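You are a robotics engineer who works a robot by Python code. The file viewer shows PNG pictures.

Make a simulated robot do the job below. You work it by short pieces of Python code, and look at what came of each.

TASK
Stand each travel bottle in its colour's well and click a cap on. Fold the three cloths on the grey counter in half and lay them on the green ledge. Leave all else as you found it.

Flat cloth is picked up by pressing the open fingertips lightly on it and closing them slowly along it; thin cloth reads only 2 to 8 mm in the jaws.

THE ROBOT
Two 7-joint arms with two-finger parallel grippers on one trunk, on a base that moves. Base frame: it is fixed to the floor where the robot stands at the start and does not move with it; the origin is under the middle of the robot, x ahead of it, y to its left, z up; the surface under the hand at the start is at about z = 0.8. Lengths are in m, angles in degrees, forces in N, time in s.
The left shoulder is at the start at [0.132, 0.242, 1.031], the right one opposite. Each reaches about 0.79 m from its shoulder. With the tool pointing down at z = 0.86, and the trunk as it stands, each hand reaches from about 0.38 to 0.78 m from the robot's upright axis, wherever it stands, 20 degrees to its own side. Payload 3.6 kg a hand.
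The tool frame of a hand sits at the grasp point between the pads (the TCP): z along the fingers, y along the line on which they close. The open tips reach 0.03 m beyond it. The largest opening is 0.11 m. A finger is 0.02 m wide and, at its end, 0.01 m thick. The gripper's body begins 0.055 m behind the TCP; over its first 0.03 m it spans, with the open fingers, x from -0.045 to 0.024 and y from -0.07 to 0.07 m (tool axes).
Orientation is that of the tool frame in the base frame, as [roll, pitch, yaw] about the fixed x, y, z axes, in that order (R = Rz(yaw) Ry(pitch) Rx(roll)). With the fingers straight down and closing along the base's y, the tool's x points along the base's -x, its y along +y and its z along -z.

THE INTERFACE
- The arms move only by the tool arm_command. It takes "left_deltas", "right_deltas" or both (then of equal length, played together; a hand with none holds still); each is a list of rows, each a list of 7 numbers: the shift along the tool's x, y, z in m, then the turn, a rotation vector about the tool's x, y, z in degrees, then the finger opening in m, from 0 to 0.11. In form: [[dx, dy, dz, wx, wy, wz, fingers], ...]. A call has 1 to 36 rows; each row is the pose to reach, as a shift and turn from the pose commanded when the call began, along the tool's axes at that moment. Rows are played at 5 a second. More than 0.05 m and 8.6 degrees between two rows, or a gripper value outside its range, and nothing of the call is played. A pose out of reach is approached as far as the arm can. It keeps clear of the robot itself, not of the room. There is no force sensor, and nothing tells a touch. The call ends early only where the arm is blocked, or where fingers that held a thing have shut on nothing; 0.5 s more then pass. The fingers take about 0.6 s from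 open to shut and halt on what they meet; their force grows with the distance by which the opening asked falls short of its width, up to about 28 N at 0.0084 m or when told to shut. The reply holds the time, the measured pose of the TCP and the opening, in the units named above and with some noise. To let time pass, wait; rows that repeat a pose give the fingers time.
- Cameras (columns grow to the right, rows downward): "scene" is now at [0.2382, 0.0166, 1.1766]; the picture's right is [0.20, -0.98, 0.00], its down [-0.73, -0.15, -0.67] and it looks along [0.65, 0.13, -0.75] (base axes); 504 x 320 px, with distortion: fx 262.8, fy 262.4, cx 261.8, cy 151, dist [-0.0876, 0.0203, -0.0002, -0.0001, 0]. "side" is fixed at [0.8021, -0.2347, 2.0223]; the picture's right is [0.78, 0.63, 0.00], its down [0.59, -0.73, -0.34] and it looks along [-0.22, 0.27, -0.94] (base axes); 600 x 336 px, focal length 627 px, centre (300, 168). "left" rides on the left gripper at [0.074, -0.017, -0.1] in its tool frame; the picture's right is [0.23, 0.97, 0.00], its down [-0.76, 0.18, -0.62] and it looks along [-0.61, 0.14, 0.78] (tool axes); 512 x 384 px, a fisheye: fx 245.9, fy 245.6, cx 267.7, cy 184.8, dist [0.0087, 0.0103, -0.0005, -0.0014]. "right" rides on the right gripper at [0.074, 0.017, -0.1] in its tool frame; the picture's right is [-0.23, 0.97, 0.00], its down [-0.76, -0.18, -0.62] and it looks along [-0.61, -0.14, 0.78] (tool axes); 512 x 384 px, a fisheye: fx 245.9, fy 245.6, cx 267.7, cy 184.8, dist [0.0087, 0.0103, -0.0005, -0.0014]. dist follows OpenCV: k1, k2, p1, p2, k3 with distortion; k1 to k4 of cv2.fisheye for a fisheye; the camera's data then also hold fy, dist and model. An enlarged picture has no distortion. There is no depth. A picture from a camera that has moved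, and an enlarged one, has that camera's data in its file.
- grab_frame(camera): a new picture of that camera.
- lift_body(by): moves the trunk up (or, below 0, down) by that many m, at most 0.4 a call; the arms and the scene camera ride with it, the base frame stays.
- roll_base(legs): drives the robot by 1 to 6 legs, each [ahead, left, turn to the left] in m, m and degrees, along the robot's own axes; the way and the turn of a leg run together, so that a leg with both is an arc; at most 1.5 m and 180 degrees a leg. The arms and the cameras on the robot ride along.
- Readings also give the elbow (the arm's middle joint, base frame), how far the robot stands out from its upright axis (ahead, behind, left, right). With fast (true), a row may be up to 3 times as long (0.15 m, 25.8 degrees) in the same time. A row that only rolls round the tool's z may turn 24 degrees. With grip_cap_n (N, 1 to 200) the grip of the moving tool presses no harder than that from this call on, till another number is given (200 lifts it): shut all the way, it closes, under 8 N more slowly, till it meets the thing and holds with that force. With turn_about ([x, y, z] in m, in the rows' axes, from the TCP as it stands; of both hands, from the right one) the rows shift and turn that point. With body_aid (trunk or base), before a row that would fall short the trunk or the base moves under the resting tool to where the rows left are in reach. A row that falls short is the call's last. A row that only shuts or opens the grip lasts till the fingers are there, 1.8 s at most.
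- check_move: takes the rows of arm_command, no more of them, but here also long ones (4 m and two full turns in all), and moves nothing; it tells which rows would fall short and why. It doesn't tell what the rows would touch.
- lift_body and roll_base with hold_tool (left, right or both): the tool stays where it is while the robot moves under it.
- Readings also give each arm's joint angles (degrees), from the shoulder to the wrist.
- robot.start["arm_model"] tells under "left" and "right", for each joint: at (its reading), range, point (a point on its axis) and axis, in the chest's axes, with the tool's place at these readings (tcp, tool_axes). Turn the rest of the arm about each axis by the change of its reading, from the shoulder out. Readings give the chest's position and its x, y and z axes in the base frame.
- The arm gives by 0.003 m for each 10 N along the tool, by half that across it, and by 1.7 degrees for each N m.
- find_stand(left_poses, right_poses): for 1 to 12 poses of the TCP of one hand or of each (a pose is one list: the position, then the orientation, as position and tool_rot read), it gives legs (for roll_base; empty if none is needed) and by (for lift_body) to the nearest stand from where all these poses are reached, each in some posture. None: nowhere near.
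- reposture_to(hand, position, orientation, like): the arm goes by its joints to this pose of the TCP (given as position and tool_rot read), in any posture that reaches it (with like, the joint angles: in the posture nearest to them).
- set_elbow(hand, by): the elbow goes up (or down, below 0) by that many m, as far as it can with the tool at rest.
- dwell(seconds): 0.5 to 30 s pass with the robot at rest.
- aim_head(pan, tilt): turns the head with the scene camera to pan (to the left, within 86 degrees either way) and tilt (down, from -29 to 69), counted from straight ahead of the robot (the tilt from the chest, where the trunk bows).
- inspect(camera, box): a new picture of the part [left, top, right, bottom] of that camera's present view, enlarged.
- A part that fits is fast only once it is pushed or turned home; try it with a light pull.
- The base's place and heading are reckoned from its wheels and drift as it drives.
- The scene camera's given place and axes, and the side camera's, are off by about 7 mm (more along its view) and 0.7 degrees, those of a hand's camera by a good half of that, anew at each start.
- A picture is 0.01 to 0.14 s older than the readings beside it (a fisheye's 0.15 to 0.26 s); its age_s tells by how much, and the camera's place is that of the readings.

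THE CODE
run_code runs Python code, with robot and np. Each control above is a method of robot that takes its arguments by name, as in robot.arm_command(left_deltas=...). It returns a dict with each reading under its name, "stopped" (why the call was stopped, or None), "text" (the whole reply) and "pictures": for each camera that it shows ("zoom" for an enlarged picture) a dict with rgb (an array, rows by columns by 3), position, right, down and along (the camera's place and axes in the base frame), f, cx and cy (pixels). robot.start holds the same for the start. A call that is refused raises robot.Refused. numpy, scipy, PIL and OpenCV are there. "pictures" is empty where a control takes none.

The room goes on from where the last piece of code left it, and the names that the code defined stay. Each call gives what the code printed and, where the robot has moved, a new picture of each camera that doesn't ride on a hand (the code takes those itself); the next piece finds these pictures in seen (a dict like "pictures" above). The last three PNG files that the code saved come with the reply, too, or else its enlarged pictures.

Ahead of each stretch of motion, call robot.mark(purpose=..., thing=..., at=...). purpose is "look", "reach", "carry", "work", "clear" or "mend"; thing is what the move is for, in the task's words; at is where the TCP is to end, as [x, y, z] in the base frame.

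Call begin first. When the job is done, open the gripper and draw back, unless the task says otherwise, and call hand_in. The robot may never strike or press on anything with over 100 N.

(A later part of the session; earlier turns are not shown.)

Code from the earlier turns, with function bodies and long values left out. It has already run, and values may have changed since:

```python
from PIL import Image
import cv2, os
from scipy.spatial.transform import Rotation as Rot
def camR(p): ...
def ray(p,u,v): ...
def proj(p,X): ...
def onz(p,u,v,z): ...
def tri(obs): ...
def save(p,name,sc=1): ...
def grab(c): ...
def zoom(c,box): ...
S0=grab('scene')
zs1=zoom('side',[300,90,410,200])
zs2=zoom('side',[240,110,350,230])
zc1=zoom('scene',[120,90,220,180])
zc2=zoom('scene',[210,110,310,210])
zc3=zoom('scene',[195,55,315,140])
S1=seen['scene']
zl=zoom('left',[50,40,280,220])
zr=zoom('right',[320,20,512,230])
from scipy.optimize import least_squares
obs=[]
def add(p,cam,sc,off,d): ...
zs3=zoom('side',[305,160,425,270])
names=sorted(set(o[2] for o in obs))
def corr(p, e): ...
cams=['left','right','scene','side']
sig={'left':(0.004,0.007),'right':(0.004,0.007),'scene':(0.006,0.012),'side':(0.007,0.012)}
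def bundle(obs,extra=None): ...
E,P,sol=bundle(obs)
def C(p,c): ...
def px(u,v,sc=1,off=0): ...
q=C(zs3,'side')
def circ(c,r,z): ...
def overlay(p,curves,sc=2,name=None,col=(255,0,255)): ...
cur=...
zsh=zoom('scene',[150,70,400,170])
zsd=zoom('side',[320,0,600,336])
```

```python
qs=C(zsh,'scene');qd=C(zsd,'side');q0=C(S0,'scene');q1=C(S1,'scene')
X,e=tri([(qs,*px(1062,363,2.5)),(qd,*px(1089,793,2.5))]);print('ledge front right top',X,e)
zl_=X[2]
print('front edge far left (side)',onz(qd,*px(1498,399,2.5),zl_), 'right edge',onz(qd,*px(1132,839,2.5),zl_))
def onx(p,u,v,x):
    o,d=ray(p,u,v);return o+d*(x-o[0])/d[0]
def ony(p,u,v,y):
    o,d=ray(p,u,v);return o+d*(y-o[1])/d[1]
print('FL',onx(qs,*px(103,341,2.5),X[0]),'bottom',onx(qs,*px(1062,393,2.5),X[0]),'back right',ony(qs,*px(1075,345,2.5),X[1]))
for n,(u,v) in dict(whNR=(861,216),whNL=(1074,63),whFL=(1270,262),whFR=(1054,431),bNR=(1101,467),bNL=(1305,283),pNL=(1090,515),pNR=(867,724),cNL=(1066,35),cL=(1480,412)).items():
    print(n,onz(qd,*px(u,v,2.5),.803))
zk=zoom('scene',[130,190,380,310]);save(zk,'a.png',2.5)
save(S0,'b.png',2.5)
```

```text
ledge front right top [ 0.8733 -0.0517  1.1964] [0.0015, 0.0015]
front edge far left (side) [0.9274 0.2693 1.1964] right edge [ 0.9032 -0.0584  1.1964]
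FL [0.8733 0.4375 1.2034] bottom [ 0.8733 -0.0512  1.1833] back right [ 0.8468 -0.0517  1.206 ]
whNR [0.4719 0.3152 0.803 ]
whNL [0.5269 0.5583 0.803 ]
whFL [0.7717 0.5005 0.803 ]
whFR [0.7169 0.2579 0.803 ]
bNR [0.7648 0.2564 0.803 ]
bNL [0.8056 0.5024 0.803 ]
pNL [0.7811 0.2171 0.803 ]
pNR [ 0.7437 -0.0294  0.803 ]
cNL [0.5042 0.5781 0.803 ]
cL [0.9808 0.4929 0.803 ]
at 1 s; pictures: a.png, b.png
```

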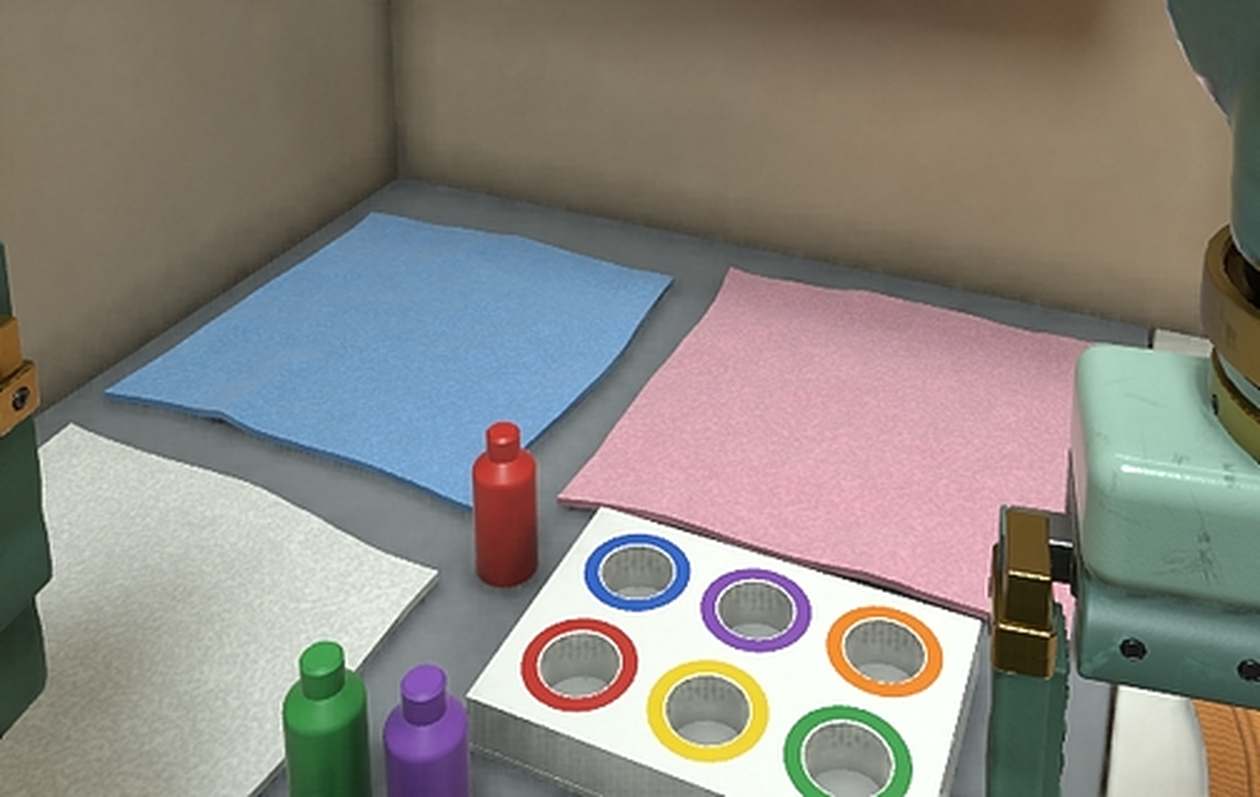

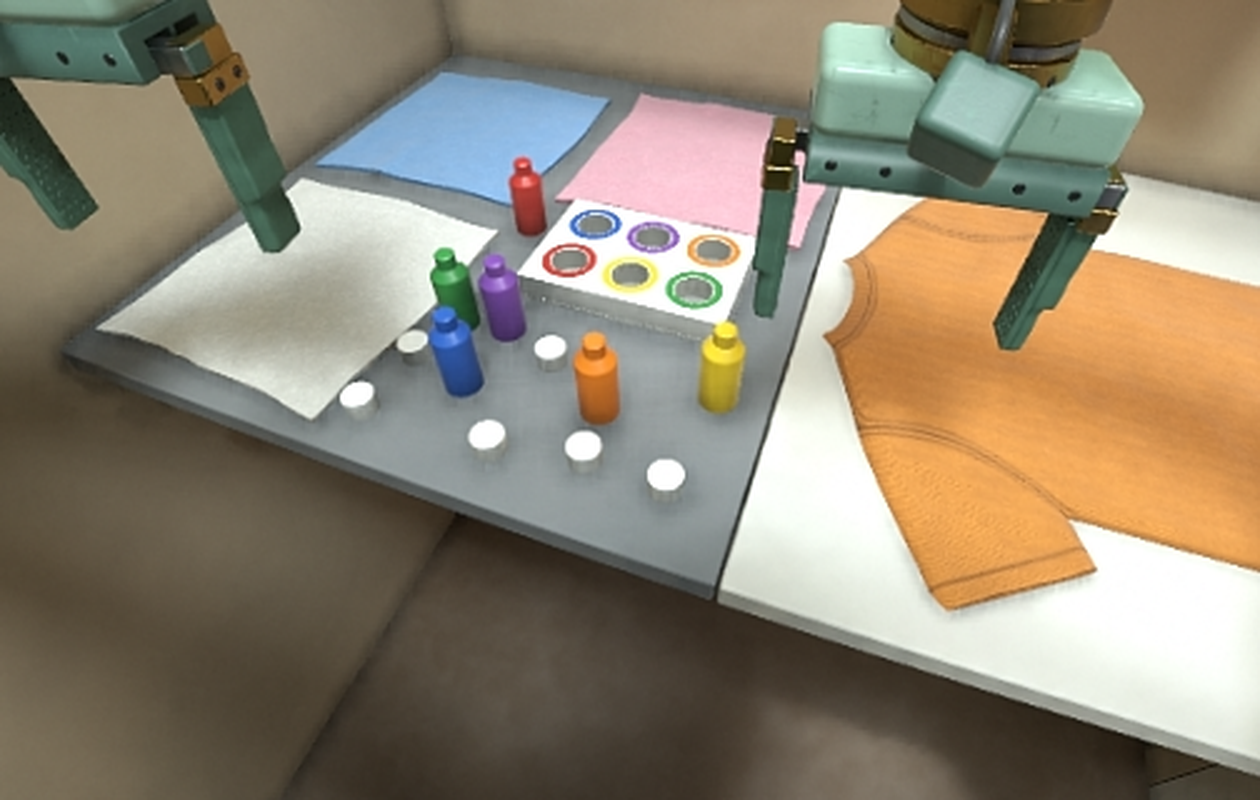

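```python
TH=np.radians(-9.6)
U=np.array([np.cos(TH),np.sin(TH),0]);V=np.array([-np.sin(TH),np.cos(TH),0])
def uv(X): X=np.array(X,float);return np.array([X@U,X@V,X[2]])
def W(u,v,z): return u*U+v*V+np.array([0,0,z])
qk=C(zk,'scene')
for n,(u,v,z) in dict(back=(398,179,.798),backR=(1153,329,.798),bFL=(371,212,.803),bFR=(673,277,.803),bNL=(105,391,.803),pFL=(730,267,.803),pNL=(558,497,.803),whFL=(71,424,.803)).items():
    X=onz(qk,*px(u,v,2.5),z);print(n,X,uv(X))
for n,X in dict(cn=P['cn'],cNL=[0.5042,0.5781,0.8],cL=[0.9808,0.4929,.8],lFR=[0.8733,-0.0517,1.1964],lF2=[0.9274,0.2693,1.1964],whNR=[0.4719,0.3152,.8],whNL=[0.5269,0.5583,.8],whFL=[0.7717,0.5005,.8],whFR=[0.7169,0.2579,.8],bNR=[0.7648,0.2564,.8],bNL=[0.8056,0.5024,.8],pNL=[0.7811,0.2171,.8],pNR=[0.7437,-0.0294,.8]).items(): print(n,uv(X))
def onplane(p,u,v,n,c):
    o,d=ray(p,u,v);return o+d*(c-o@n)/(d@n)
uf=uv([0.8733,-0.0517,1.1964])
print('ledge FL',uv(onplane(qs,*px(103,341,2.5),U,uf[0])),'BR',uv(onplane(qs,*px(1075,345,2.5),V,uf[1])))
poses=[[*P[k][:2],0.87,180,0,170] for k in ['wo','wb','br','by']]+[[*P[k][:2],0.832,180,0,170] for k in ['c1','c4']]
print(robot.find_stand(left_poses=poses)['text'])
print(robot.find_stand(left_poses=[[1.0,0.42,0.83,180,0,170]])['text'])
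print(robot.find_stand(left_poses=[[.95,0.3,1.23,180,0,170]])['text'])
```

```text
back [1.1303 0.4756 0.798 ] [1.0352 0.6574 0.798 ]
backR [ 1.0352 -0.0961  0.798 ] [1.0367 0.0779 0.798 ]
bFL [1.0604 0.4638 0.803 ] [0.9682 0.6342 0.803 ]
bFR [1.0184 0.2157 0.803 ] [0.9681 0.3825 0.803 ]
bNL [0.8102 0.506  0.803 ] [0.7145 0.634  0.803 ]
pFL [1.0413 0.1805 0.803 ] [0.9966 0.3517 0.803 ]
pNL [0.7857 0.2188 0.803 ] [0.7382 0.3468 0.803 ]
whFL [0.7784 0.5035 0.803 ] [0.6836 0.6263 0.803 ]
cn [0.403  0.0767 0.7962]
cNL [0.4007 0.6541 0.8   ]
cL [0.8849 0.6496 0.8   ]
lFR [0.8697 0.0947 1.1964]
lF2 [0.8695 0.4202 1.1964]
whNR [0.4127 0.3895 0.8   ]
whNL [0.4264 0.6384 0.8   ]
whFL [0.6774 0.6222 0.8   ]
whFR [0.6639 0.3738 0.8   ]
bNR [0.7113 0.3804 0.8   ]
bNL [0.7105 0.6297 0.8   ]
pNL [0.734  0.3443 0.8   ]
pNR [0.7382 0.095  0.8   ]
ledge FL [0.8697 0.6535 1.1989] BR [0.9562 0.0947 1.2009]
legs: [[0.075, 0.0, 0.0], [0.0, 0.0, -15.0]]
by: 0.0
legs: [[0.3, 0.225, 0.0], [0.0, 0.0, -60.0]]
by: 0.1
legs: [[0.375, 0.3, 0.0], [0.0, 0.0, -30.0]]
by: 0.2
at 1 s; pictures: scene, side
```

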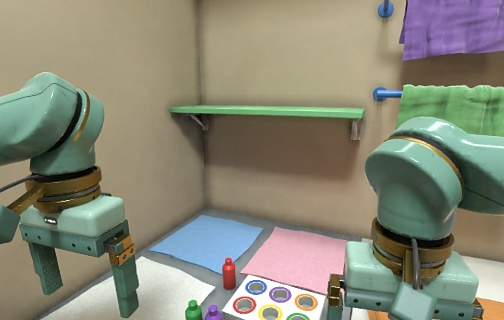

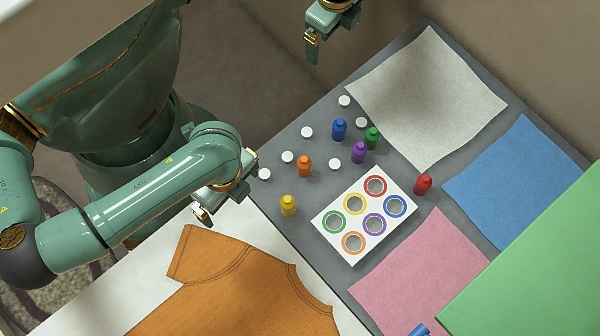

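```python
from scipy.spatial.transform import Slerp
ST={}
CMD={}
def RPY(r): return Rot.from_euler('xyz',r,degrees=True)
def upd(r,sync=('left','right')):
    ST.update({k:v for k,v in r.items() if k not in('pictures',)})
    for h in sync: CMD[h]=[np.array(r[h+'_position'],float),RPY(r[h+'_tool_rot']),CMD[h][2] if h in CMD else 0.11]
def meas(h): return np.array(ST[h+'_position'],float),RPY(ST[h+'_tool_rot'])
def show(*hs):
    for h in hs or ('left',): print(h,ST[h+'_position'],ST[h+'_tool_rot'],'w',ST[h+'_grip_width'],'J',ST[h+'_joint angles'],'elb uv',uv(ST[h+'_elbow']),'cmd',CMD[h][0])
    print('t',ST['time_s'],'stopped',ST['stopped'],'chest',ST['chest position'])
robot.mark(purpose='reach',thing='travel bottles',at=[0.547,0.165,1.024])
r=robot.roll_base(legs=[[0.04,0.0,-15]]);upd(r);print(r['text'])
r=robot.aim_head(pan=40,tilt=44);upd(r)
L1=grab('left');save(L1,'a.png',2)
```

```text
time_s: 2.8
left_position: [0.5476, 0.1593, 1.0245]
left_tool_rot: [179.5, 0.0, 164.8]
left_grip_width: 0.1098
left_joint angles: [149.2, 61.6, -102.9, 116.1, 163.8, -129.2, 101.7]
left_elbow: [0.4289, 0.4111, 1.1391]
right_position: [0.501, -0.1874, 0.9854]
right_tool_rot: [-179.7, 0.0, 164.7]
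right_grip_width: 0.1098
right_joint angles: [137.4, 21.4, -98.9, 100.0, -97.0, 106.8, -137.9]
right_elbow: [0.3381, -0.4262, 1.1731]
trunk travel left (down, up): [-0.15, 0.613]
robot x, y, heading: [0.0394, -0.0053, -14.7]
stands out: [0.55, 0.32, 0.57, 0.39]
chest position: [0.1496, -0.0338, 1.0366]
chest axes: [[0.917, -0.2475, -0.3129], [0.2605, 0.9655, -0.0005], [0.3022, -0.081, 0.9498]]
head pan, tilt: [15.1, 12.1]
at 4 s; pictures: scene, side, a.png
```

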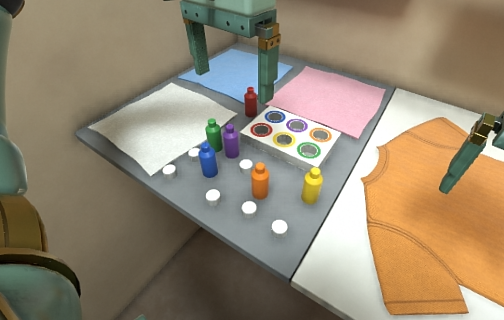

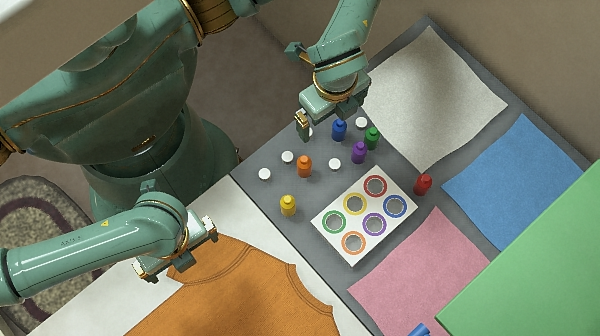

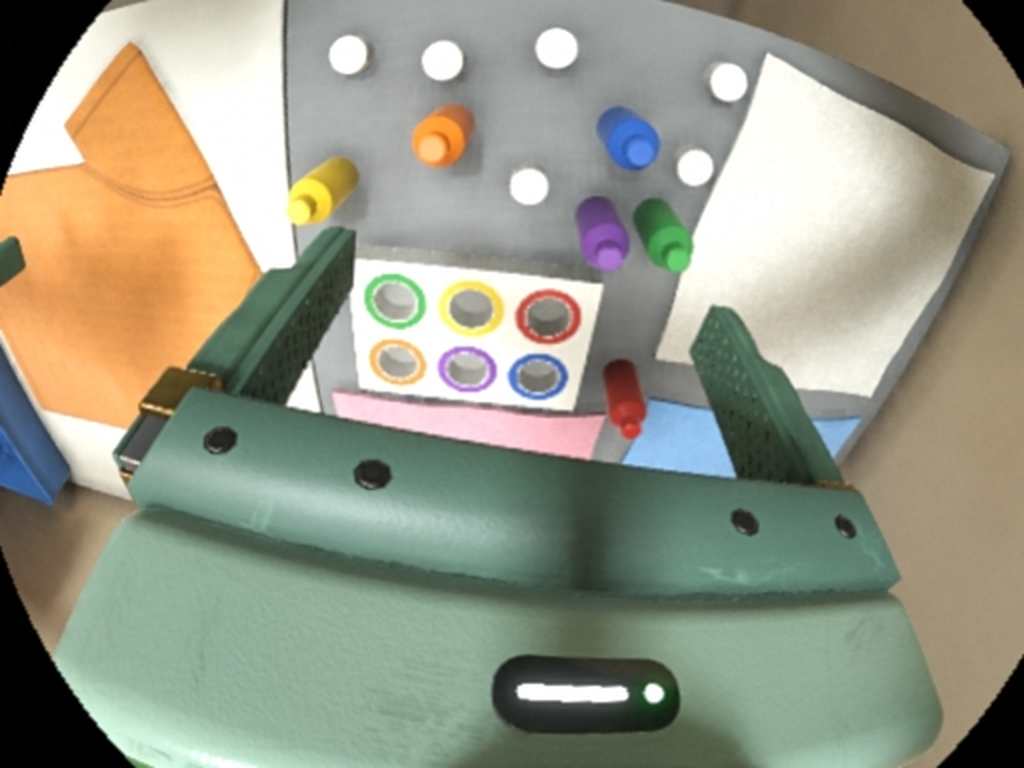

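```python
def DOWN(yaw,tilt=0): return RPY([180,0,yaw])
def path(p0,R0,g0,wps,v=0.036,blend=0.03,vend=0.008,acc=0.012,wmax=7.0):
    """wps: list of (pos,Rot or None,grip or None[,speed per row]); returns absolute poses, one per row"""
    Ps=[np.array(p0,float)];Rs=[R0];Gs=[g0];Vs=[]
    for w in wps:
        Ps.append(np.array(w[0],float) if w[0] is not None else Ps[-1]);Rs.append(w[1] if w[1] is not None else Rs[-1]);Gs.append(w[2] if w[2] is not None else Gs[-1]);Vs.append(w[3] if len(w)>3 else v)
    n=len(Vs)
    Ln=[max(np.linalg.norm(Ps[i+1]-Ps[i]),np.degrees((Rs[i].inv()*Rs[i+1]).magnitude())/wmax*Vs[i],1e-4) for i in range(n)]
    S=np.r_[0,np.cumsum(Ln)];sl=Slerp(S,Rot.concatenate(Rs))
    def lin(s): return np.array([np.interp(s,S,[p[k] for p in Ps]) for k in range(3)])
    def pos(s):
        for i in range(1,n):
            b=min(blend,Ln[i-1]*0.5,Ln[i]*0.5)
            if abs(s-S[i])<b:
                t=(s-S[i]+b)/(2*b);return (1-t)**2*lin(S[i]-b)+2*t*(1-t)*Ps[i]+t*t*lin(S[i]+b)
        return lin(s)
    ss=np.linspace(0,S[-1],600);vv=np.array([Vs[min(np.searchsorted(S,s,side='right')-1,n-1)] for s in ss]);ds=ss[1]-ss[0]
    vv[0]=min(vv[0],vend);vv[-1]=min(vv[-1],vend*0.6)
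    for i in range(1,600): vv[i]=min(vv[i],np.sqrt(vv[i-1]**2+2*acc*ds))
    for i in range(598,-1,-1): vv[i]=min(vv[i],np.sqrt(vv[i+1]**2+2*acc*ds))
    T=np.r_[0,np.cumsum(ds/((vv[1:]+vv[:-1])/2))];N=max(1,int(np.ceil(T[-1])))
    out=[]
    for k in range(1,N+1):
        s=min(np.interp(k*T[-1]/N,T,ss),S[-1]);out.append((pos(s),sl(s),float(np.interp(s,S,Gs))))
    return out
def torows(h,poses):
    p0,R0,_=CMD[h]
    return [[*map(float,R0.inv().apply(p-p0)),*map(float,np.degrees((R0.inv()*R).as_rotvec())),float(np.clip(g,0,0.11))] for p,R,g in poses]
def play(left=None,right=None,**kw):
    d={h:x for h,x in (('left',left),('right',right)) if x is not None}
    N=max(len(x) for x in d.values())
    d={h:x+[x[-1]]*(N-len(x)) for h,x in d.items()}
    for a in range(0,N,36):
        r=robot.arm_command(**{h+'_deltas':torows(h,x[a:a+36]) for h,x in d.items()},**kw)
        for h,x in d.items(): CMD[h]=list(x[a:a+36][-1])
        upd(r,sync=())
        if r['stopped']:
            print('STOPPED',r['stopped']);print(r['text']);upd(r,sync=tuple(d));break
    return r
def go(h,wps,hold=0,kw={},**k):
    ps=path(*CMD[h],wps,**k);return play(**{h:ps+[ps[-1]]*hold},**kw)
def chk(h,poses):
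    return robot.check_move(**{h+'_deltas':torows(h,poses)})['text']
Y0=170.4
for k,z,y in [('bb',.868,Y0),('wb',.868,Y0),('bp',.868,Y0-60),('bp',.868,Y0+60),('wo',.868,Y0),('br',.868,Y0),('c1',.83,Y0),('c4',.83,Y0-60),('c4',.83,Y0+60)]:
    print(k,y,chk('left',[(np.r_[P[k][:2],.96],DOWN(y),.05),(np.r_[P[k][:2],z],DOWN(y),.05)]))
zA=zoom('left',[135,0,375,240]);zB=zoom('left',[140,90,230,180]);zC=zoom('left',[320,130,410,220])
overlay(C(zA,'left'),[[P[k]] for k in P if len(k)==2],2,'a.png')
ToolL=meas('left')
def T2W(pt,pose): return pose[0]+pose[1].apply(pt)
def fing(w,pose):
    return [T2W(np.array([[-.01,s*w/2,0],[-.01,s*w/2,.03],[.01,s*w/2,.03],[.01,s*w/2,0]]),pose) for s in(-1,1)]+[T2W(np.array([[.01,s*w/2,.03],[.01,s*(w/2+.01),.03],[.01,s*(w/2+.01),.0]]),pose) for s in(-1,1)]
a=overlay(C(zB,'left'),fing(.1098,ToolL),1.4);b=overlay(C(zC,'left'),fing(.1098,ToolL),1.4);save(np.hstack([a,b]),'b.png')
```

```text
bb 170.4 every row is in reach
wb 170.4 every row is in reach
bp 110.4 every row is in reach
bp 230.4 every row is in reach
wo 170.4 every row is in reach
br 170.4 every row is in reach
c1 170.4 every row is in reach
c4 110.4 left hand would fall short: row 1 (row 1: joint 1, 5 at its end (1 is at the shoulder); short by 0.011 m and 4.0 degrees; another posture of the arm reaches the last pose; with body_aid the robot looks for a place from which the rows are in reach)
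c4 230.4 left hand would fall short: row 1 (row 1: joint 1, 5 at its end (1 is at the shoulder); short by 0.013 m and 5.0 degrees; another posture of the arm reaches the last pose; with body_aid the robot looks for a place from which the rows are in reach)
at 4 s; pictures: scene, side, a.png, b.png
```

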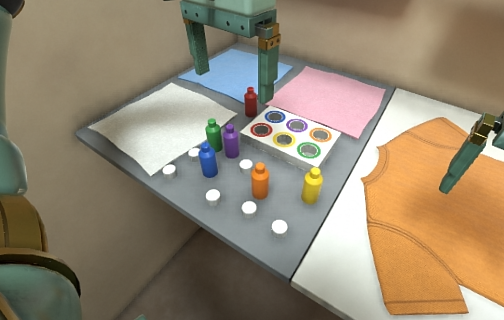

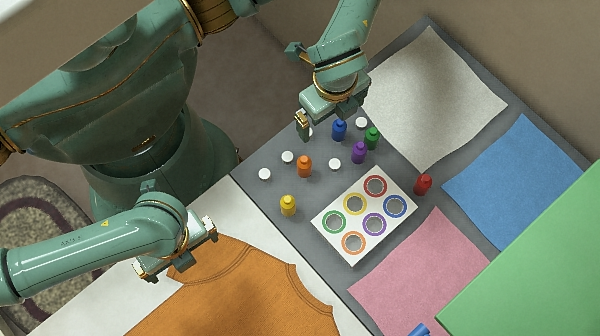

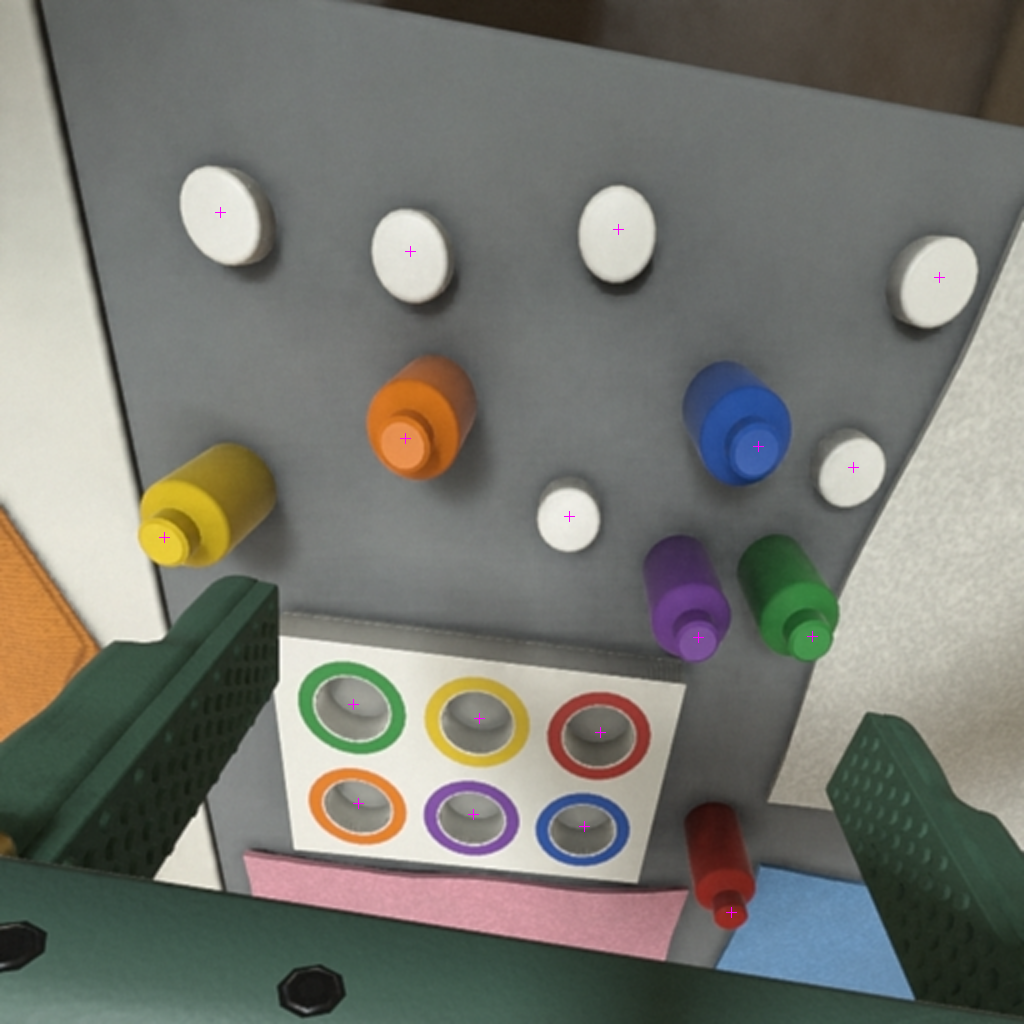

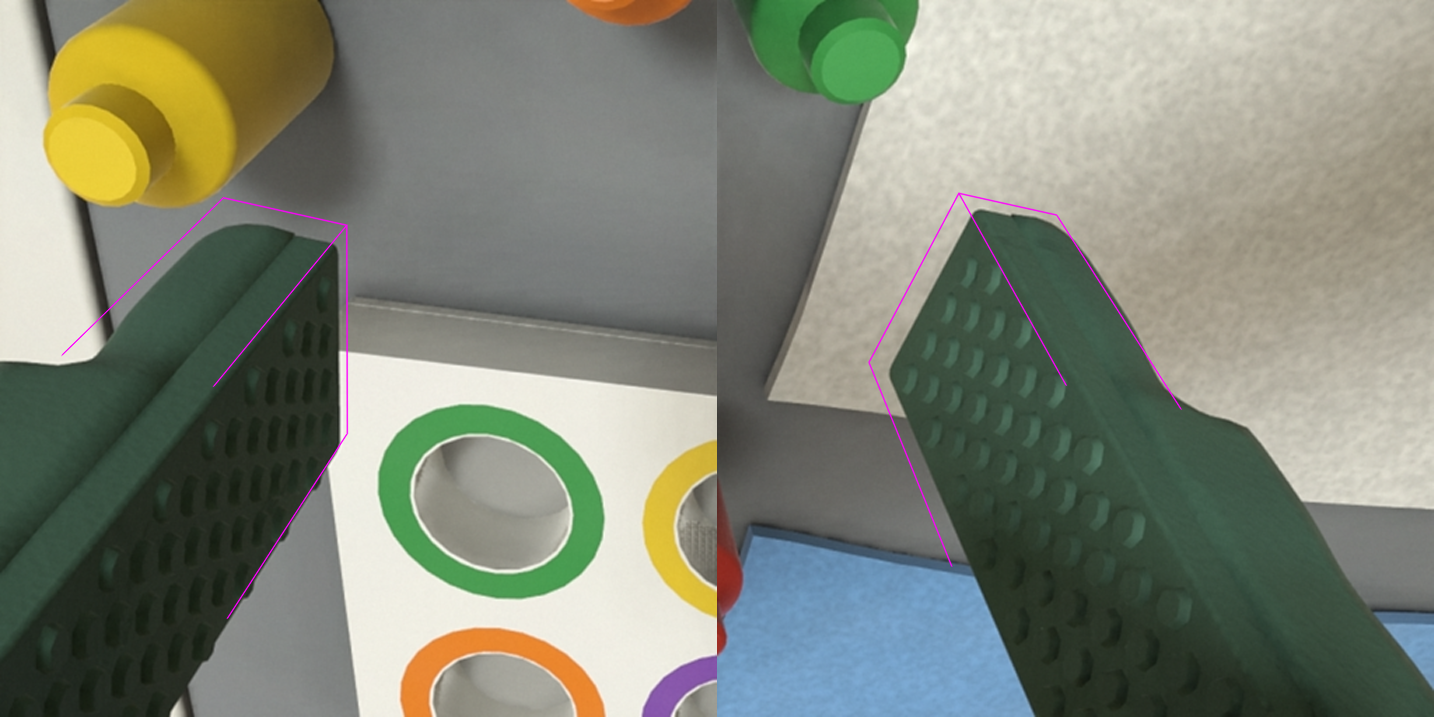

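```python
HV=[]  # hand views: (pic, toolpose, {name:(u,v)})
def hv(p,pose,sc,d,off=0): HV.append((p,pose,{k:px(u,v,sc,off) for k,(u,v) in d.items()}))
hv(zA,ToolL,2,dict(c1=(221,216),c2=(410,256),c3=(617,233),c4=(937,281),c5=(852,471),c6=(568,520),by=(164,542),bo=(404,444),bb=(755,452),bp=(696,642),bg=(810,641),br=(731,916),wg=(352,708),wy=(477,722),wr=(598,736),wo=(357,806),wp=(471,818),wb=(583,830)))
FO=[(zB,ToolL,.1098,-1,+1,px(339,244,1.4)),(zB,ToolL,.1098,-1,-1,px(340,445,1.4)),(zC,ToolL,.1098,1,1,px(976,209,1.4,717)),(zC,ToolL,.1098,1,-1,px(889,374,1.4,717))]
robot.mark(purpose='reach',thing='blue bottle',at=[*P['bb'][:2],0.868])
r=go('left',[([*P['bb'][:2],0.965],DOWN(Y0),0.06),([*P['bb'][:2],0.915],None,0.048)]);show()
ToolL=meas('left')
zA=zoom('left',[135,20,395,280]);zB=zoom('left',[205,110,335,200])
overlay(C(zA,'left'),[[P[k]] for k in P if len(k)==2],2,'a.png')
overlay(C(zB,'left'),fing(ST['left_grip_width'],ToolL),2,'b.png');None
```

```text
left [0.5334, 0.2162, 0.9155] [179.9, -0.1, 170.3] w 0.0467 J [136.8, 78.7, -105.1, 128.9, 142.9, -119.3, 96.0] elb uv [0.3044 0.5211 1.0661] cmd [0.5337 0.2159 0.915 ]
t 6.3 stopped None chest [0.1499, -0.0343, 1.0365]
at 6 s; pictures: scene, side, a.png, b.png
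```

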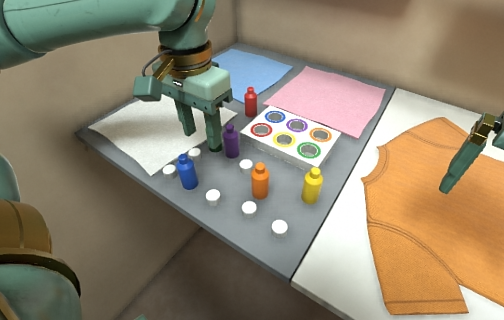

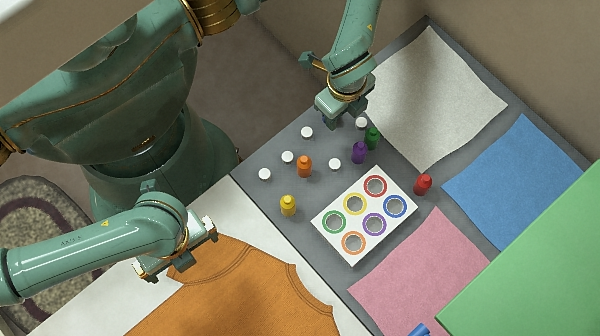

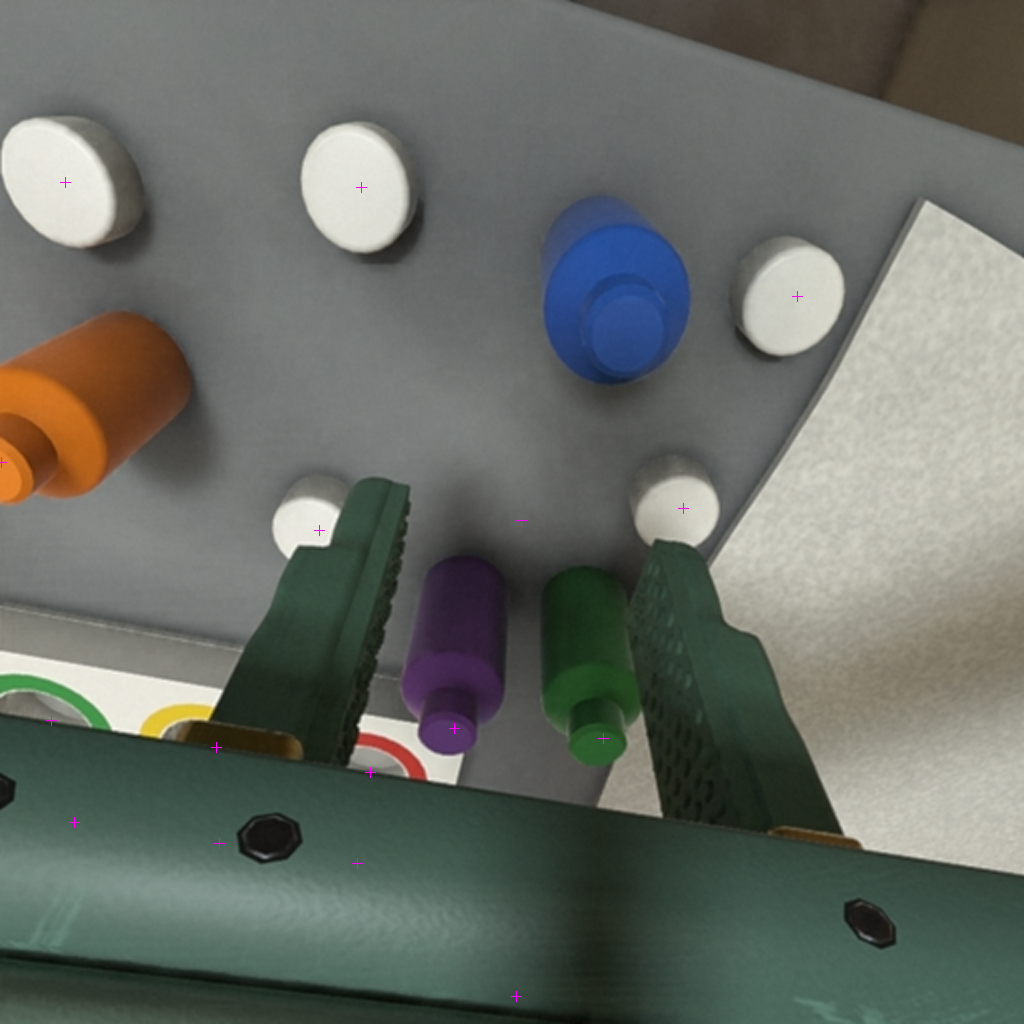

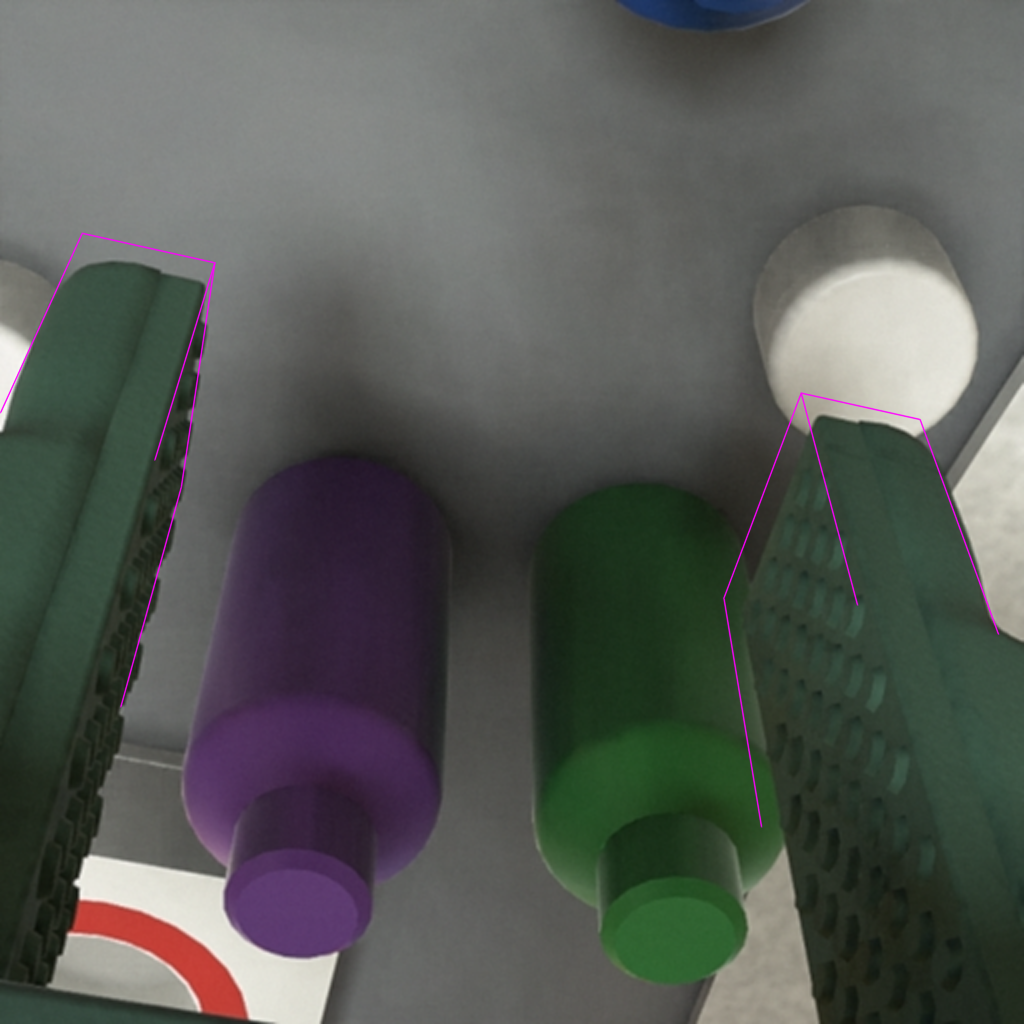

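```python
hv(zA,ToolL,2,dict(c2=(60,180),c3=(355,187),c4=(792,299),c5=(677,512),bB=(623,333)))
hv(zB,ToolL,2,dict(bp=(296,912),bg=(672,938)))
w_=ST['left_grip_width']
FO+=[(zB,ToolL,w_,-1,1,px(206,284,2)),(zB,ToolL,w_,1,1,px(816,416,2)),(zB,ToolL,w_,1,-1,px(748,605,2))]
def bundle2():
    # old-frame observations (before the base moved) get a planar shift; each hand pose gets a small error
    names=sorted(set(o[2] for o in obs)|set(k for v in HV for k in v[2]))
    poses=[];pi=[]
    for p,T,d in HV:
        for i,q in enumerate(poses):
            if q is T: pi.append(i);break
        else: poses.append(T);pi.append(len(poses)-1)
    X0=[P[n] if n in P else next(onz(C(p,'left'),*d[n],.872 if n[0]=='b' else .8155) for p,T,d in HV if n in d) for n in names]
    x0=np.r_[np.ravel([E[c] for c in cams]),np.zeros(3+2+6*len(poses)),np.ravel(X0)]
    def un(x): return {c:x[6*i:6*i+6] for i,c in enumerate(cams)},x[24:27],x[27:29],x[29:29+6*len(poses)].reshape(-1,6),dict(zip(names,x[29+6*len(poses):].reshape(-1,3)))
    def res(x):
        E_,sh,fg,pe,P_=un(x);r=[];Rz=Rot.from_rotvec([0,0,sh[2]])
        for p,c,n,u,v in obs: r+=list((proj(corr(p,E_[c]),Rz.apply(P_[n])+[sh[0],sh[1],0])-[u,v])/0.8)
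        for (p,T,d),i in zip(HV,pi):
            q=corr(p,E_['left'])
            for n,u in d.items(): r+=list((proj(q,T[0]+pe[i,:3]+Rot.from_rotvec(pe[i,3:]).apply(P_[n]-T[0]))-u)/0.8)
        for p,T,w,sy,sx,u in FO: r+=list((proj(corr(p,E_['left']),T2W([sx*(.01+fg[1]),sy*(w/2+fg[0]),.03],T))-u)/1.5)
        for c in cams: r+=list(E_[c][:3]/sig[c][0])+list(E_[c][3:]/sig[c][1])
        r+=list(sh/[.003,.003,.005])+list(fg/.0007)+list((pe/[.0008,.0008,.0008,.003,.003,.003]).ravel())
        for g in 'bcw':
            zz=np.array([P_[n][2] for n in names if n[0]==g and len(n)==2 and n!='cn']+([P_[n][2] for n in names if n[0]=='k'] if g=='w' else []))
            r+=list((zz-zz.mean())/0.0002)
        return np.array(r)
    s=least_squares(res,x0,loss='soft_l1',x_scale=0.01);return un(s.x),s
(E,sh,fg,pe,P),sol=bundle2()
for c in cams: print(c,E[c][:3],np.degrees(E[c][3:]))
print(sh,fg,pe,np.sqrt(np.mean(sol.fun**2)))
for n in P:
    if len(n)==2: print(n,P[n])
print(chk('left',[(np.r_[P['bB'][:2],.915],DOWN(Y0),.05),(np.r_[P['bB'][:2],.868],DOWN(Y0),.05),(np.r_[P['bB'][:2],.955],DOWN(Y0),.05)]))
```

```text
left [0.0019 0.0029 0.0014] [ 0.314  -0.5832 -0.2272]
right [-0.0002 -0.0027 -0.0026] [-0.0175  0.0873  0.0217]
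scene [-0.0021  0.0056 -0.0025] [0.1499 1.1513 0.5922]
side [0.0012 0.0045 0.0092] [ 0.3797 -0.4182  0.4197]
[-0.0016 -0.0006  0.0025] [ 0.0008 -0.0004] [[ 0.0006  0.0001 -0.0004  0.0008 -0.0009  0.0007]
 [-0.0004 -0.0001  0.0011  0.0004 -0.0005 -0.0024]] 0.6152553844517905
bB [0.4939 0.2316 0.8729]
bb [0.5335 0.2138 0.8728]
bg [0.5967 0.2392 0.873 ]
bo [0.5268 0.107  0.8729]
bp [0.5956 0.1991 0.8729]
br [0.7344 0.2222 0.8729]
by [0.5529 0.0232 0.8729]
c1 [0.4706 0.0486 0.8168]
c2 [0.483  0.1068 0.8167]
c3 [0.4801 0.174  0.8168]
c4 [0.4968 0.2794 0.8168]
c5 [0.5548 0.2619 0.8167]
c6 [0.5685 0.154  0.8167]
cn [0.409  0.0083 0.7977]
wb [0.7175 0.154  0.8266]
wg [0.6431 0.0539 0.8266]
wo [0.698  0.0441 0.8266]
wp [0.7077 0.0992 0.8266]
wr [0.6624 0.1636 0.8267]
wy [0.6528 0.109  0.8266]
every row is in reach
at 6 s; pictures: scene, side
```

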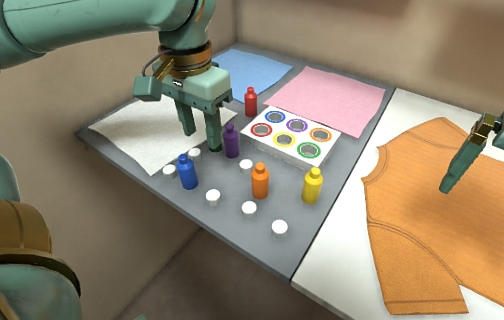

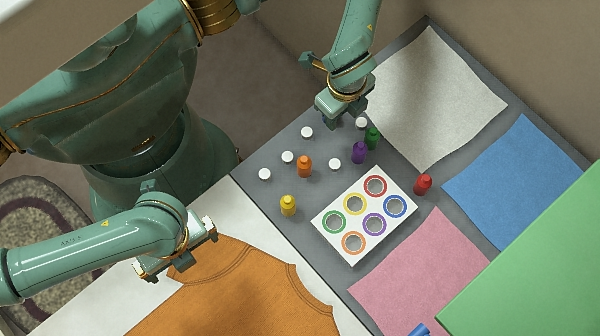

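```python
from scipy.ndimage import map_coordinates, gaussian_filter
from scipy.spatial import ConvexHull
def gripmask(q,T,w,dil=5):
    m=np.zeros(q['rgb'].shape[:2],np.uint8)
    boxes=[]
    for s in(-1,1):
        boxes.append([[x,s*y,z] for x in(-.011,.011) for y in(w/2-.0005,w/2+.012) for z in(.0305,0.003)])
        boxes.append([[x,s*y,z] for x in(-.012,.012) for y in(w/2-.0005,w/2+.018) for z in(.008,-.055)])
    boxes.append([[x,y,z] for x in(-.01,.024) for y in(-.07,.07) for z in(-.055,-.065)])
    for b in boxes:
        u=proj(q,T2W(np.array(b),T));cv2.fillConvexPoly(m,cv2.convexHull(np.round(u).astype(np.int32)),1)
    return cv2.dilate(m,np.ones((dil,dil),np.uint8))>0
def outline(q,c,secs,n=90):
    """silhouette points (3D offsets) of the hull of circles secs=[(r,z)...] about c, with outward normals in the picture"""
    t=np.linspace(0,2*np.pi,120,endpoint=False)
    X=np.vstack([np.c_[r*np.cos(t),r*np.sin(t),np.full(120,z)] for r,z in secs]);u=proj(q,X+[c[0],c[1],0])
    h=ConvexHull(u).vertices;h=np.r_[h,h[0]];L=np.r_[0,np.cumsum(np.linalg.norm(np.diff(u[h],axis=0),axis=1))]
    s=np.linspace(0,L[-1],n,endpoint=False);i=np.minimum(np.searchsorted(L,s,side='right')-1,len(h)-2);f=((s-L[i])/(L[i+1]-L[i]))[:,None]
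    Xo=X[h[i]]*(1-f)+X[h[i+1]]*f;d=u[h[i+1]]-u[h[i]];d/=np.linalg.norm(d,axis=1)[:,None]
    return Xo,np.c_[d[:,1],-d[:,0]]
HUE=dict(r=0,o=24,y=50,g=128,b=220,p=278)
def feat(rgb,kind):
    f=rgb.astype(np.float32)/255
    if kind=='white': return f.min(2)
    hsv=cv2.cvtColor(f,cv2.COLOR_RGB2HSV);dh=np.abs((hsv[...,0]-HUE[kind]+180)%360-180)
    return hsv[...,1]*np.clip((26-dh)/12,0,1) if kind not in 'oy' else hsv[...,1]*np.clip((17-dh)/8,0,1)
def fitshape(q,c,secs,kind,mask=None,rng=(0.005,0.002,0.0012),thr=0.04,keep=None):
    F=gaussian_filter(feat(q['rgb'],kind),0.8);c=np.array(c[:2],float);H,Wd=F.shape
    for rg in rng:
        Xo,N=outline(q,c,secs)
        if keep is not None: k=keep(Xo);Xo,N=Xo[k],N[k]
        u=proj(q,Xo+[*c,0]);J=np.stack([(proj(q,Xo+[*(c+e*1e-4),0])-u)/1e-4 for e in np.eye(2)],-1);A=np.einsum('ni,nij->nj',N,J);sc=np.linalg.norm(A,axis=1)
        k=max(3,rg*np.median(sc));ts=np.arange(-k,k+.01,.25);pts=u[:,None]+ts[None,:,None]*N[:,None]
        val=map_coordinates(F,[pts[...,1],pts[...,0]],order=1,mode='nearest');g=-np.gradient(val,.25,axis=1);j=g.argmax(1);e=u+ts[j][:,None]*N
        ok=(g.max(1)>thr*0.5)&(j>0)&(j<len(ts)-1)&(e[:,0]>2)&(e[:,0]<Wd-3)&(e[:,1]>2)&(e[:,1]<H-3)
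        if mask is not None: ok&=~mask[np.clip(e[:,1],0,H-1).astype(int),np.clip(e[:,0],0,Wd-1).astype(int)]
        d=ts[j][ok]/sc[ok];B=A[ok]/sc[ok,None]
        s=least_squares(lambda x:np.r_[B@x[:2]+x[2]-d,x[2]*1.0],np.zeros(3),loss='cauchy',f_scale=max(.0003,rg/6),x_scale=1e-3);c=c+s.x[:2]
    return c,dict(n=int(ok.sum()),dr=round(s.x[2]*1e3,2),med=round(float(np.median(np.abs(s.fun)))*1e3,2),pts=e[ok])
def bsecs(zt): return [(.0142,zt-.074),(.015,zt-.073),(.015,zt-.018),(.008,zt-.012),(.008,zt-.001),(.007,zt)]
def hzoom(h,X,half=45):
    p=grab(h);u=proj(C(p,h),X);u=np.clip(u,half,[512-half,384-half])
    return C(zoom(h,[u[0]-half,u[1]-half,u[0]+half,u[1]+half]),h)
def draw(q,infos,curves=(),sc=1):
    im=overlay(q,curves,sc)
    for i in infos:
        for e in i['pts']: cv2.circle(im,tuple(np.round((e+.5)*sc-.5).astype(int).tolist()),1,(0,255,255),-1)
    return im
def intool(X,T): return T[1].inv().apply(np.array(X)-T[0])
ZB=0.873;ZW=0.8266;ZC=0.8167;ZG=0.868
def seebottle(k,c,zt=ZB,half=50):
    T=meas('left');q=hzoom('left',[*c[:2],zt-.035],half);m=gripmask(q,T,ST['left_grip_width'])
    c2,i=fitshape(q,c,bsecs(zt)[:3],k,m,keep=lambda X:(X[:,2]<zt-.0185))
    print('bottle',k,c2,'in tool',intool([*c2,zt-.074],T),{a:b for a,b in i.items() if a!='pts'})
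    return c2,draw(q,[i],[circ(c2,.008,zt-.001),circ(c2,.007,zt)])
cb,im0=seebottle('b',P['bB'])
robot.mark(purpose='reach',thing='blue bottle',at=[*P['bB'][:2],ZG])
r=go('left',[([*P['bB'][:2],0.912],None,None),([*P['bB'][:2],ZG],None,None,0.02)],blend=0.012);show()
cb,im=seebottle('b',P['bB']);save(np.hstack([im0,im]),'a.png')
```

```text
bottle b [0.4943 0.2324] in tool [0.041  0.0092 0.1166] {'n': 40, 'dr': np.float64(0.1), 'med': 0.05}
left [0.4931, 0.2317, 0.8688] [-179.9, 0.0, 170.3] w 0.0467 J [131.7, 87.7, -107.1, 138.8, 133.3, -114.4, 94.4] elb uv [0.2656 0.5347 1.039 ] cmd [0.4939 0.2316 0.868 ]
t 7.8 stopped None chest [0.1498, -0.0343, 1.0365]
bottle b [0.4948 0.2318] in tool [-0.0017  0.0005  0.0698] {'n': 54, 'dr': np.float64(0.11), 'med': 0.08}
at 8 s; pictures: scene, side, a.png
```

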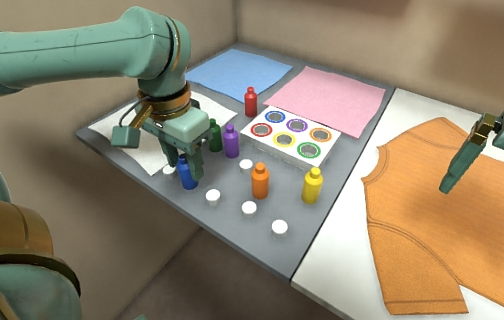

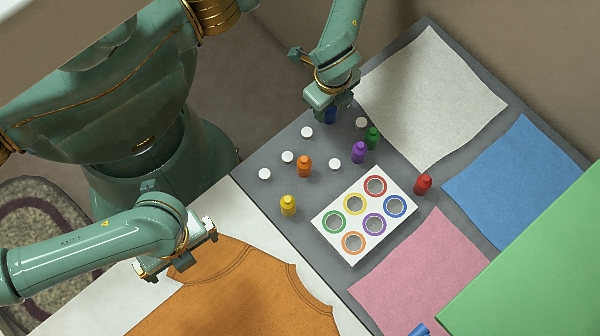

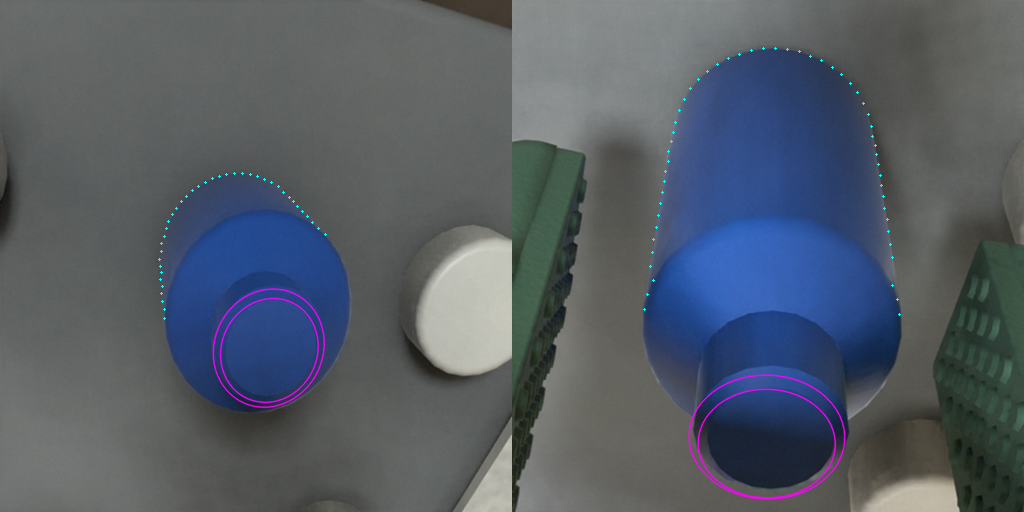

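```python
def grip(h,g,**kw):
    p,R,_=CMD[h];return play(**{h:[(p,R,g)]},**kw)
def seewell(k,c,half=55):
    T=meas('left');q=hzoom('left',[*c[:2],ZW+.008],half);m=gripmask(q,T,ST['left_grip_width']);return q,T,m
def fitwell(q,m,k,c):
    return fitshape(q,c,[(.0238,ZW)],k,m,rng=(0.004,0.002,0.001))
def hullmask(q,c,secs,dil=9):
    m=np.zeros(q['rgb'].shape[:2],np.uint8);u=proj(q,np.vstack([circ(c,r,z) for r,z in secs]))
    cv2.fillConvexPoly(m,cv2.convexHull(np.round(u).astype(np.int32)),1);return cv2.dilate(m,np.ones((dil,dil),np.uint8))>0
def hover(k,hb):
    """bottle k held, its bottom hb below the TCP; returns bottle and well centres"""
    q,T,m=seewell(k,P['w'+k]);zt=T[0][2]-hb+.074
    cb,i=fitshape(q,T[0][:2],bsecs(zt)[:3],k,m,keep=lambda X:(X[:,2]<zt-.0185),rng=(0.003,0.0015,0.001))
    cw,j=fitwell(q,m|hullmask(q,cb,bsecs(zt)),k,P['w'+k])
    print('bottle',cb,'in tool',intool([*cb,zt-.074],T),i['n'],i['dr'],i['med'],'| well',cw,'map',P['w'+k][:2],j['n'],j['dr'],j['med'],'| well-bottle',cw-cb)
    return cb,cw,draw(q,[i,j],[circ(cb,.007,zt),circ(cw,.0165,ZW)],1.5)
robot.mark(purpose='reach',thing='blue bottle',at=[*P['bB'][:2],ZG])
r=grip('left',0.0,grip_cap_n=10);show()
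HB=0.0698
tgt=P['wb'][:2]-0.0017*U[:2]
robot.mark(purpose='carry',thing='blue bottle',at=[*tgt,0.872])
r=go('left',[([*CMD['left'][0][:2],0.962],None,None),([*tgt,0.96],None,None),([*tgt,ZW+.008+HB],None,None)],blend=0.022);show()
cb,cw,im=hover('b',HB);save(im,'a.png')
```

```text
left [0.4928, 0.2316, 0.8691] [179.8, 0.1, 170.2] w 0.0289 J [131.6, 87.5, -106.9, 139.0, 133.3, -114.7, 94.9] elb uv [0.2656 0.5347 1.039 ] cmd [0.4939 0.2316 0.868 ]
t 9.6 stopped None chest [0.1498, -0.0342, 1.0365]
left [0.715, 0.1549, 0.9057] [-180.0, 0.0, 170.3] w 0.0289 J [120.3, 49.6, -96.7, 82.4, 135.4, -114.7, 76.0] elb uv [0.4351 0.4264 1.0751] cmd [0.7159 0.1543 0.9044]
t 12.7 stopped None chest [0.1499, -0.0343, 1.0366]
bottle [0.716  0.1548] in tool [-0.001   0.      0.0698] 25 -0.06 0.08 | well [0.7199 0.153 ] map [0.7175 0.154 ] 54 -0.11 0.04 | well-bottle [ 0.004  -0.0018]
at 13 s; pictures: scene, side, a.png
```

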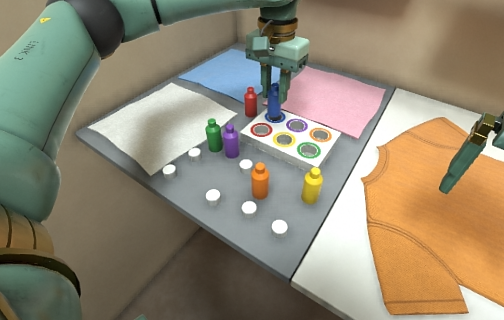

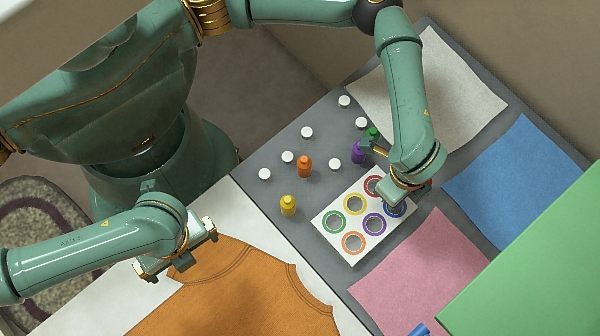

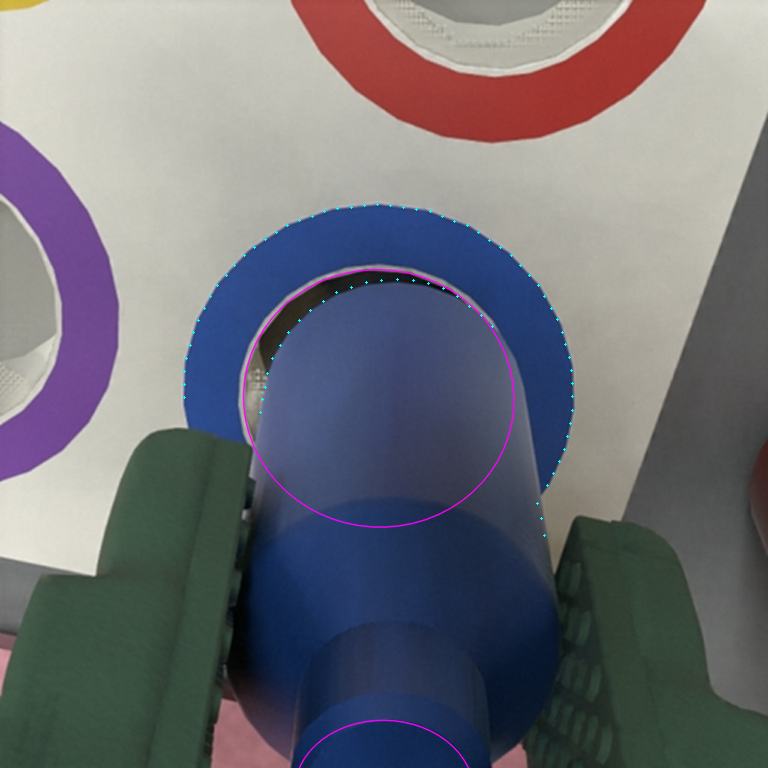

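```python
def rackfit(ks,held=None,hb=None,skip=()):
    T=meas('left');q=hzoom('left',[*np.mean([P['w'+k][:2] for k in ks],0),ZW],105);m=gripmask(q,T,ST['left_grip_width'])
    if held: m|=hullmask(q,T[0][:2]+0.001*U[:2],bsecs(T[0][2]-hb+.074),7)
    for s in skip: m|=hullmask(q,P['w'+s],bsecs(ZB+.003),7)
    inf={k:fitwell(q,m,k,P['w'+k])[1] for k in ks}
    c0=np.mean([P['w'+k][:2] for k in 'rygbpo'],0)
    G=dict(r=(-.5,1),y=(-.5,0),g=(-.5,-1),b=(.5,1),p=(.5,0),o=(.5,-1))
    rays={k:np.array([ray(q,*e)[1] for e in inf[k]['pts']]) for k in ks};o=q['position']
    def cen(x,k): return x[:2]+0.0557*(Rot.from_rotvec([0,0,x[3]]).apply([*G[k],0]))[:2]
    def res(x): return np.concatenate([np.linalg.norm((o+d*((x[2]-o[2])/d[:,2])[:,None])[:,:2]-cen(x,k),axis=1)-x[4] for k,d in rays.items()])
    s=least_squares(res,[*c0,ZW,np.radians(-10),.0238],loss='cauchy',f_scale=.0003,x_scale=1e-3)
    print('rack z %.4f ang %.2f ring r %.4f med %.2f mm'%(s.x[2],np.degrees(s.x[3]),s.x[4],np.median(np.abs(s.fun))*1e3),{k:len(v) for k,v in rays.items()})
    return {k:cen(s.x,k) for k in G},s.x[2],draw(q,inf.values(),[],1.5)
Wc,zw,im=rackfit('rybp','b',HB);save(im,'a.png')
for k in Wc: print(k,Wc[k],Wc[k]-P['w'+k][:2])
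```

```text
rack z 0.8268 ang -10.06 ring r 0.0236 med 0.06 mm {'r': 90, 'y': 90, 'b': 52, 'p': 90}
r [0.6651 0.1626] [ 0.0026 -0.001 ]
y [0.6553 0.1078] [ 0.0025 -0.0012]
g [0.6456 0.0529] [ 0.0025 -0.0009]
b [0.7199 0.1529] [ 0.0023 -0.0012]
p [0.7102 0.0981] [ 0.0025 -0.0011]
o [0.7004 0.0432] [ 0.0024 -0.0009]
at 13 s; pictures: a.png
```

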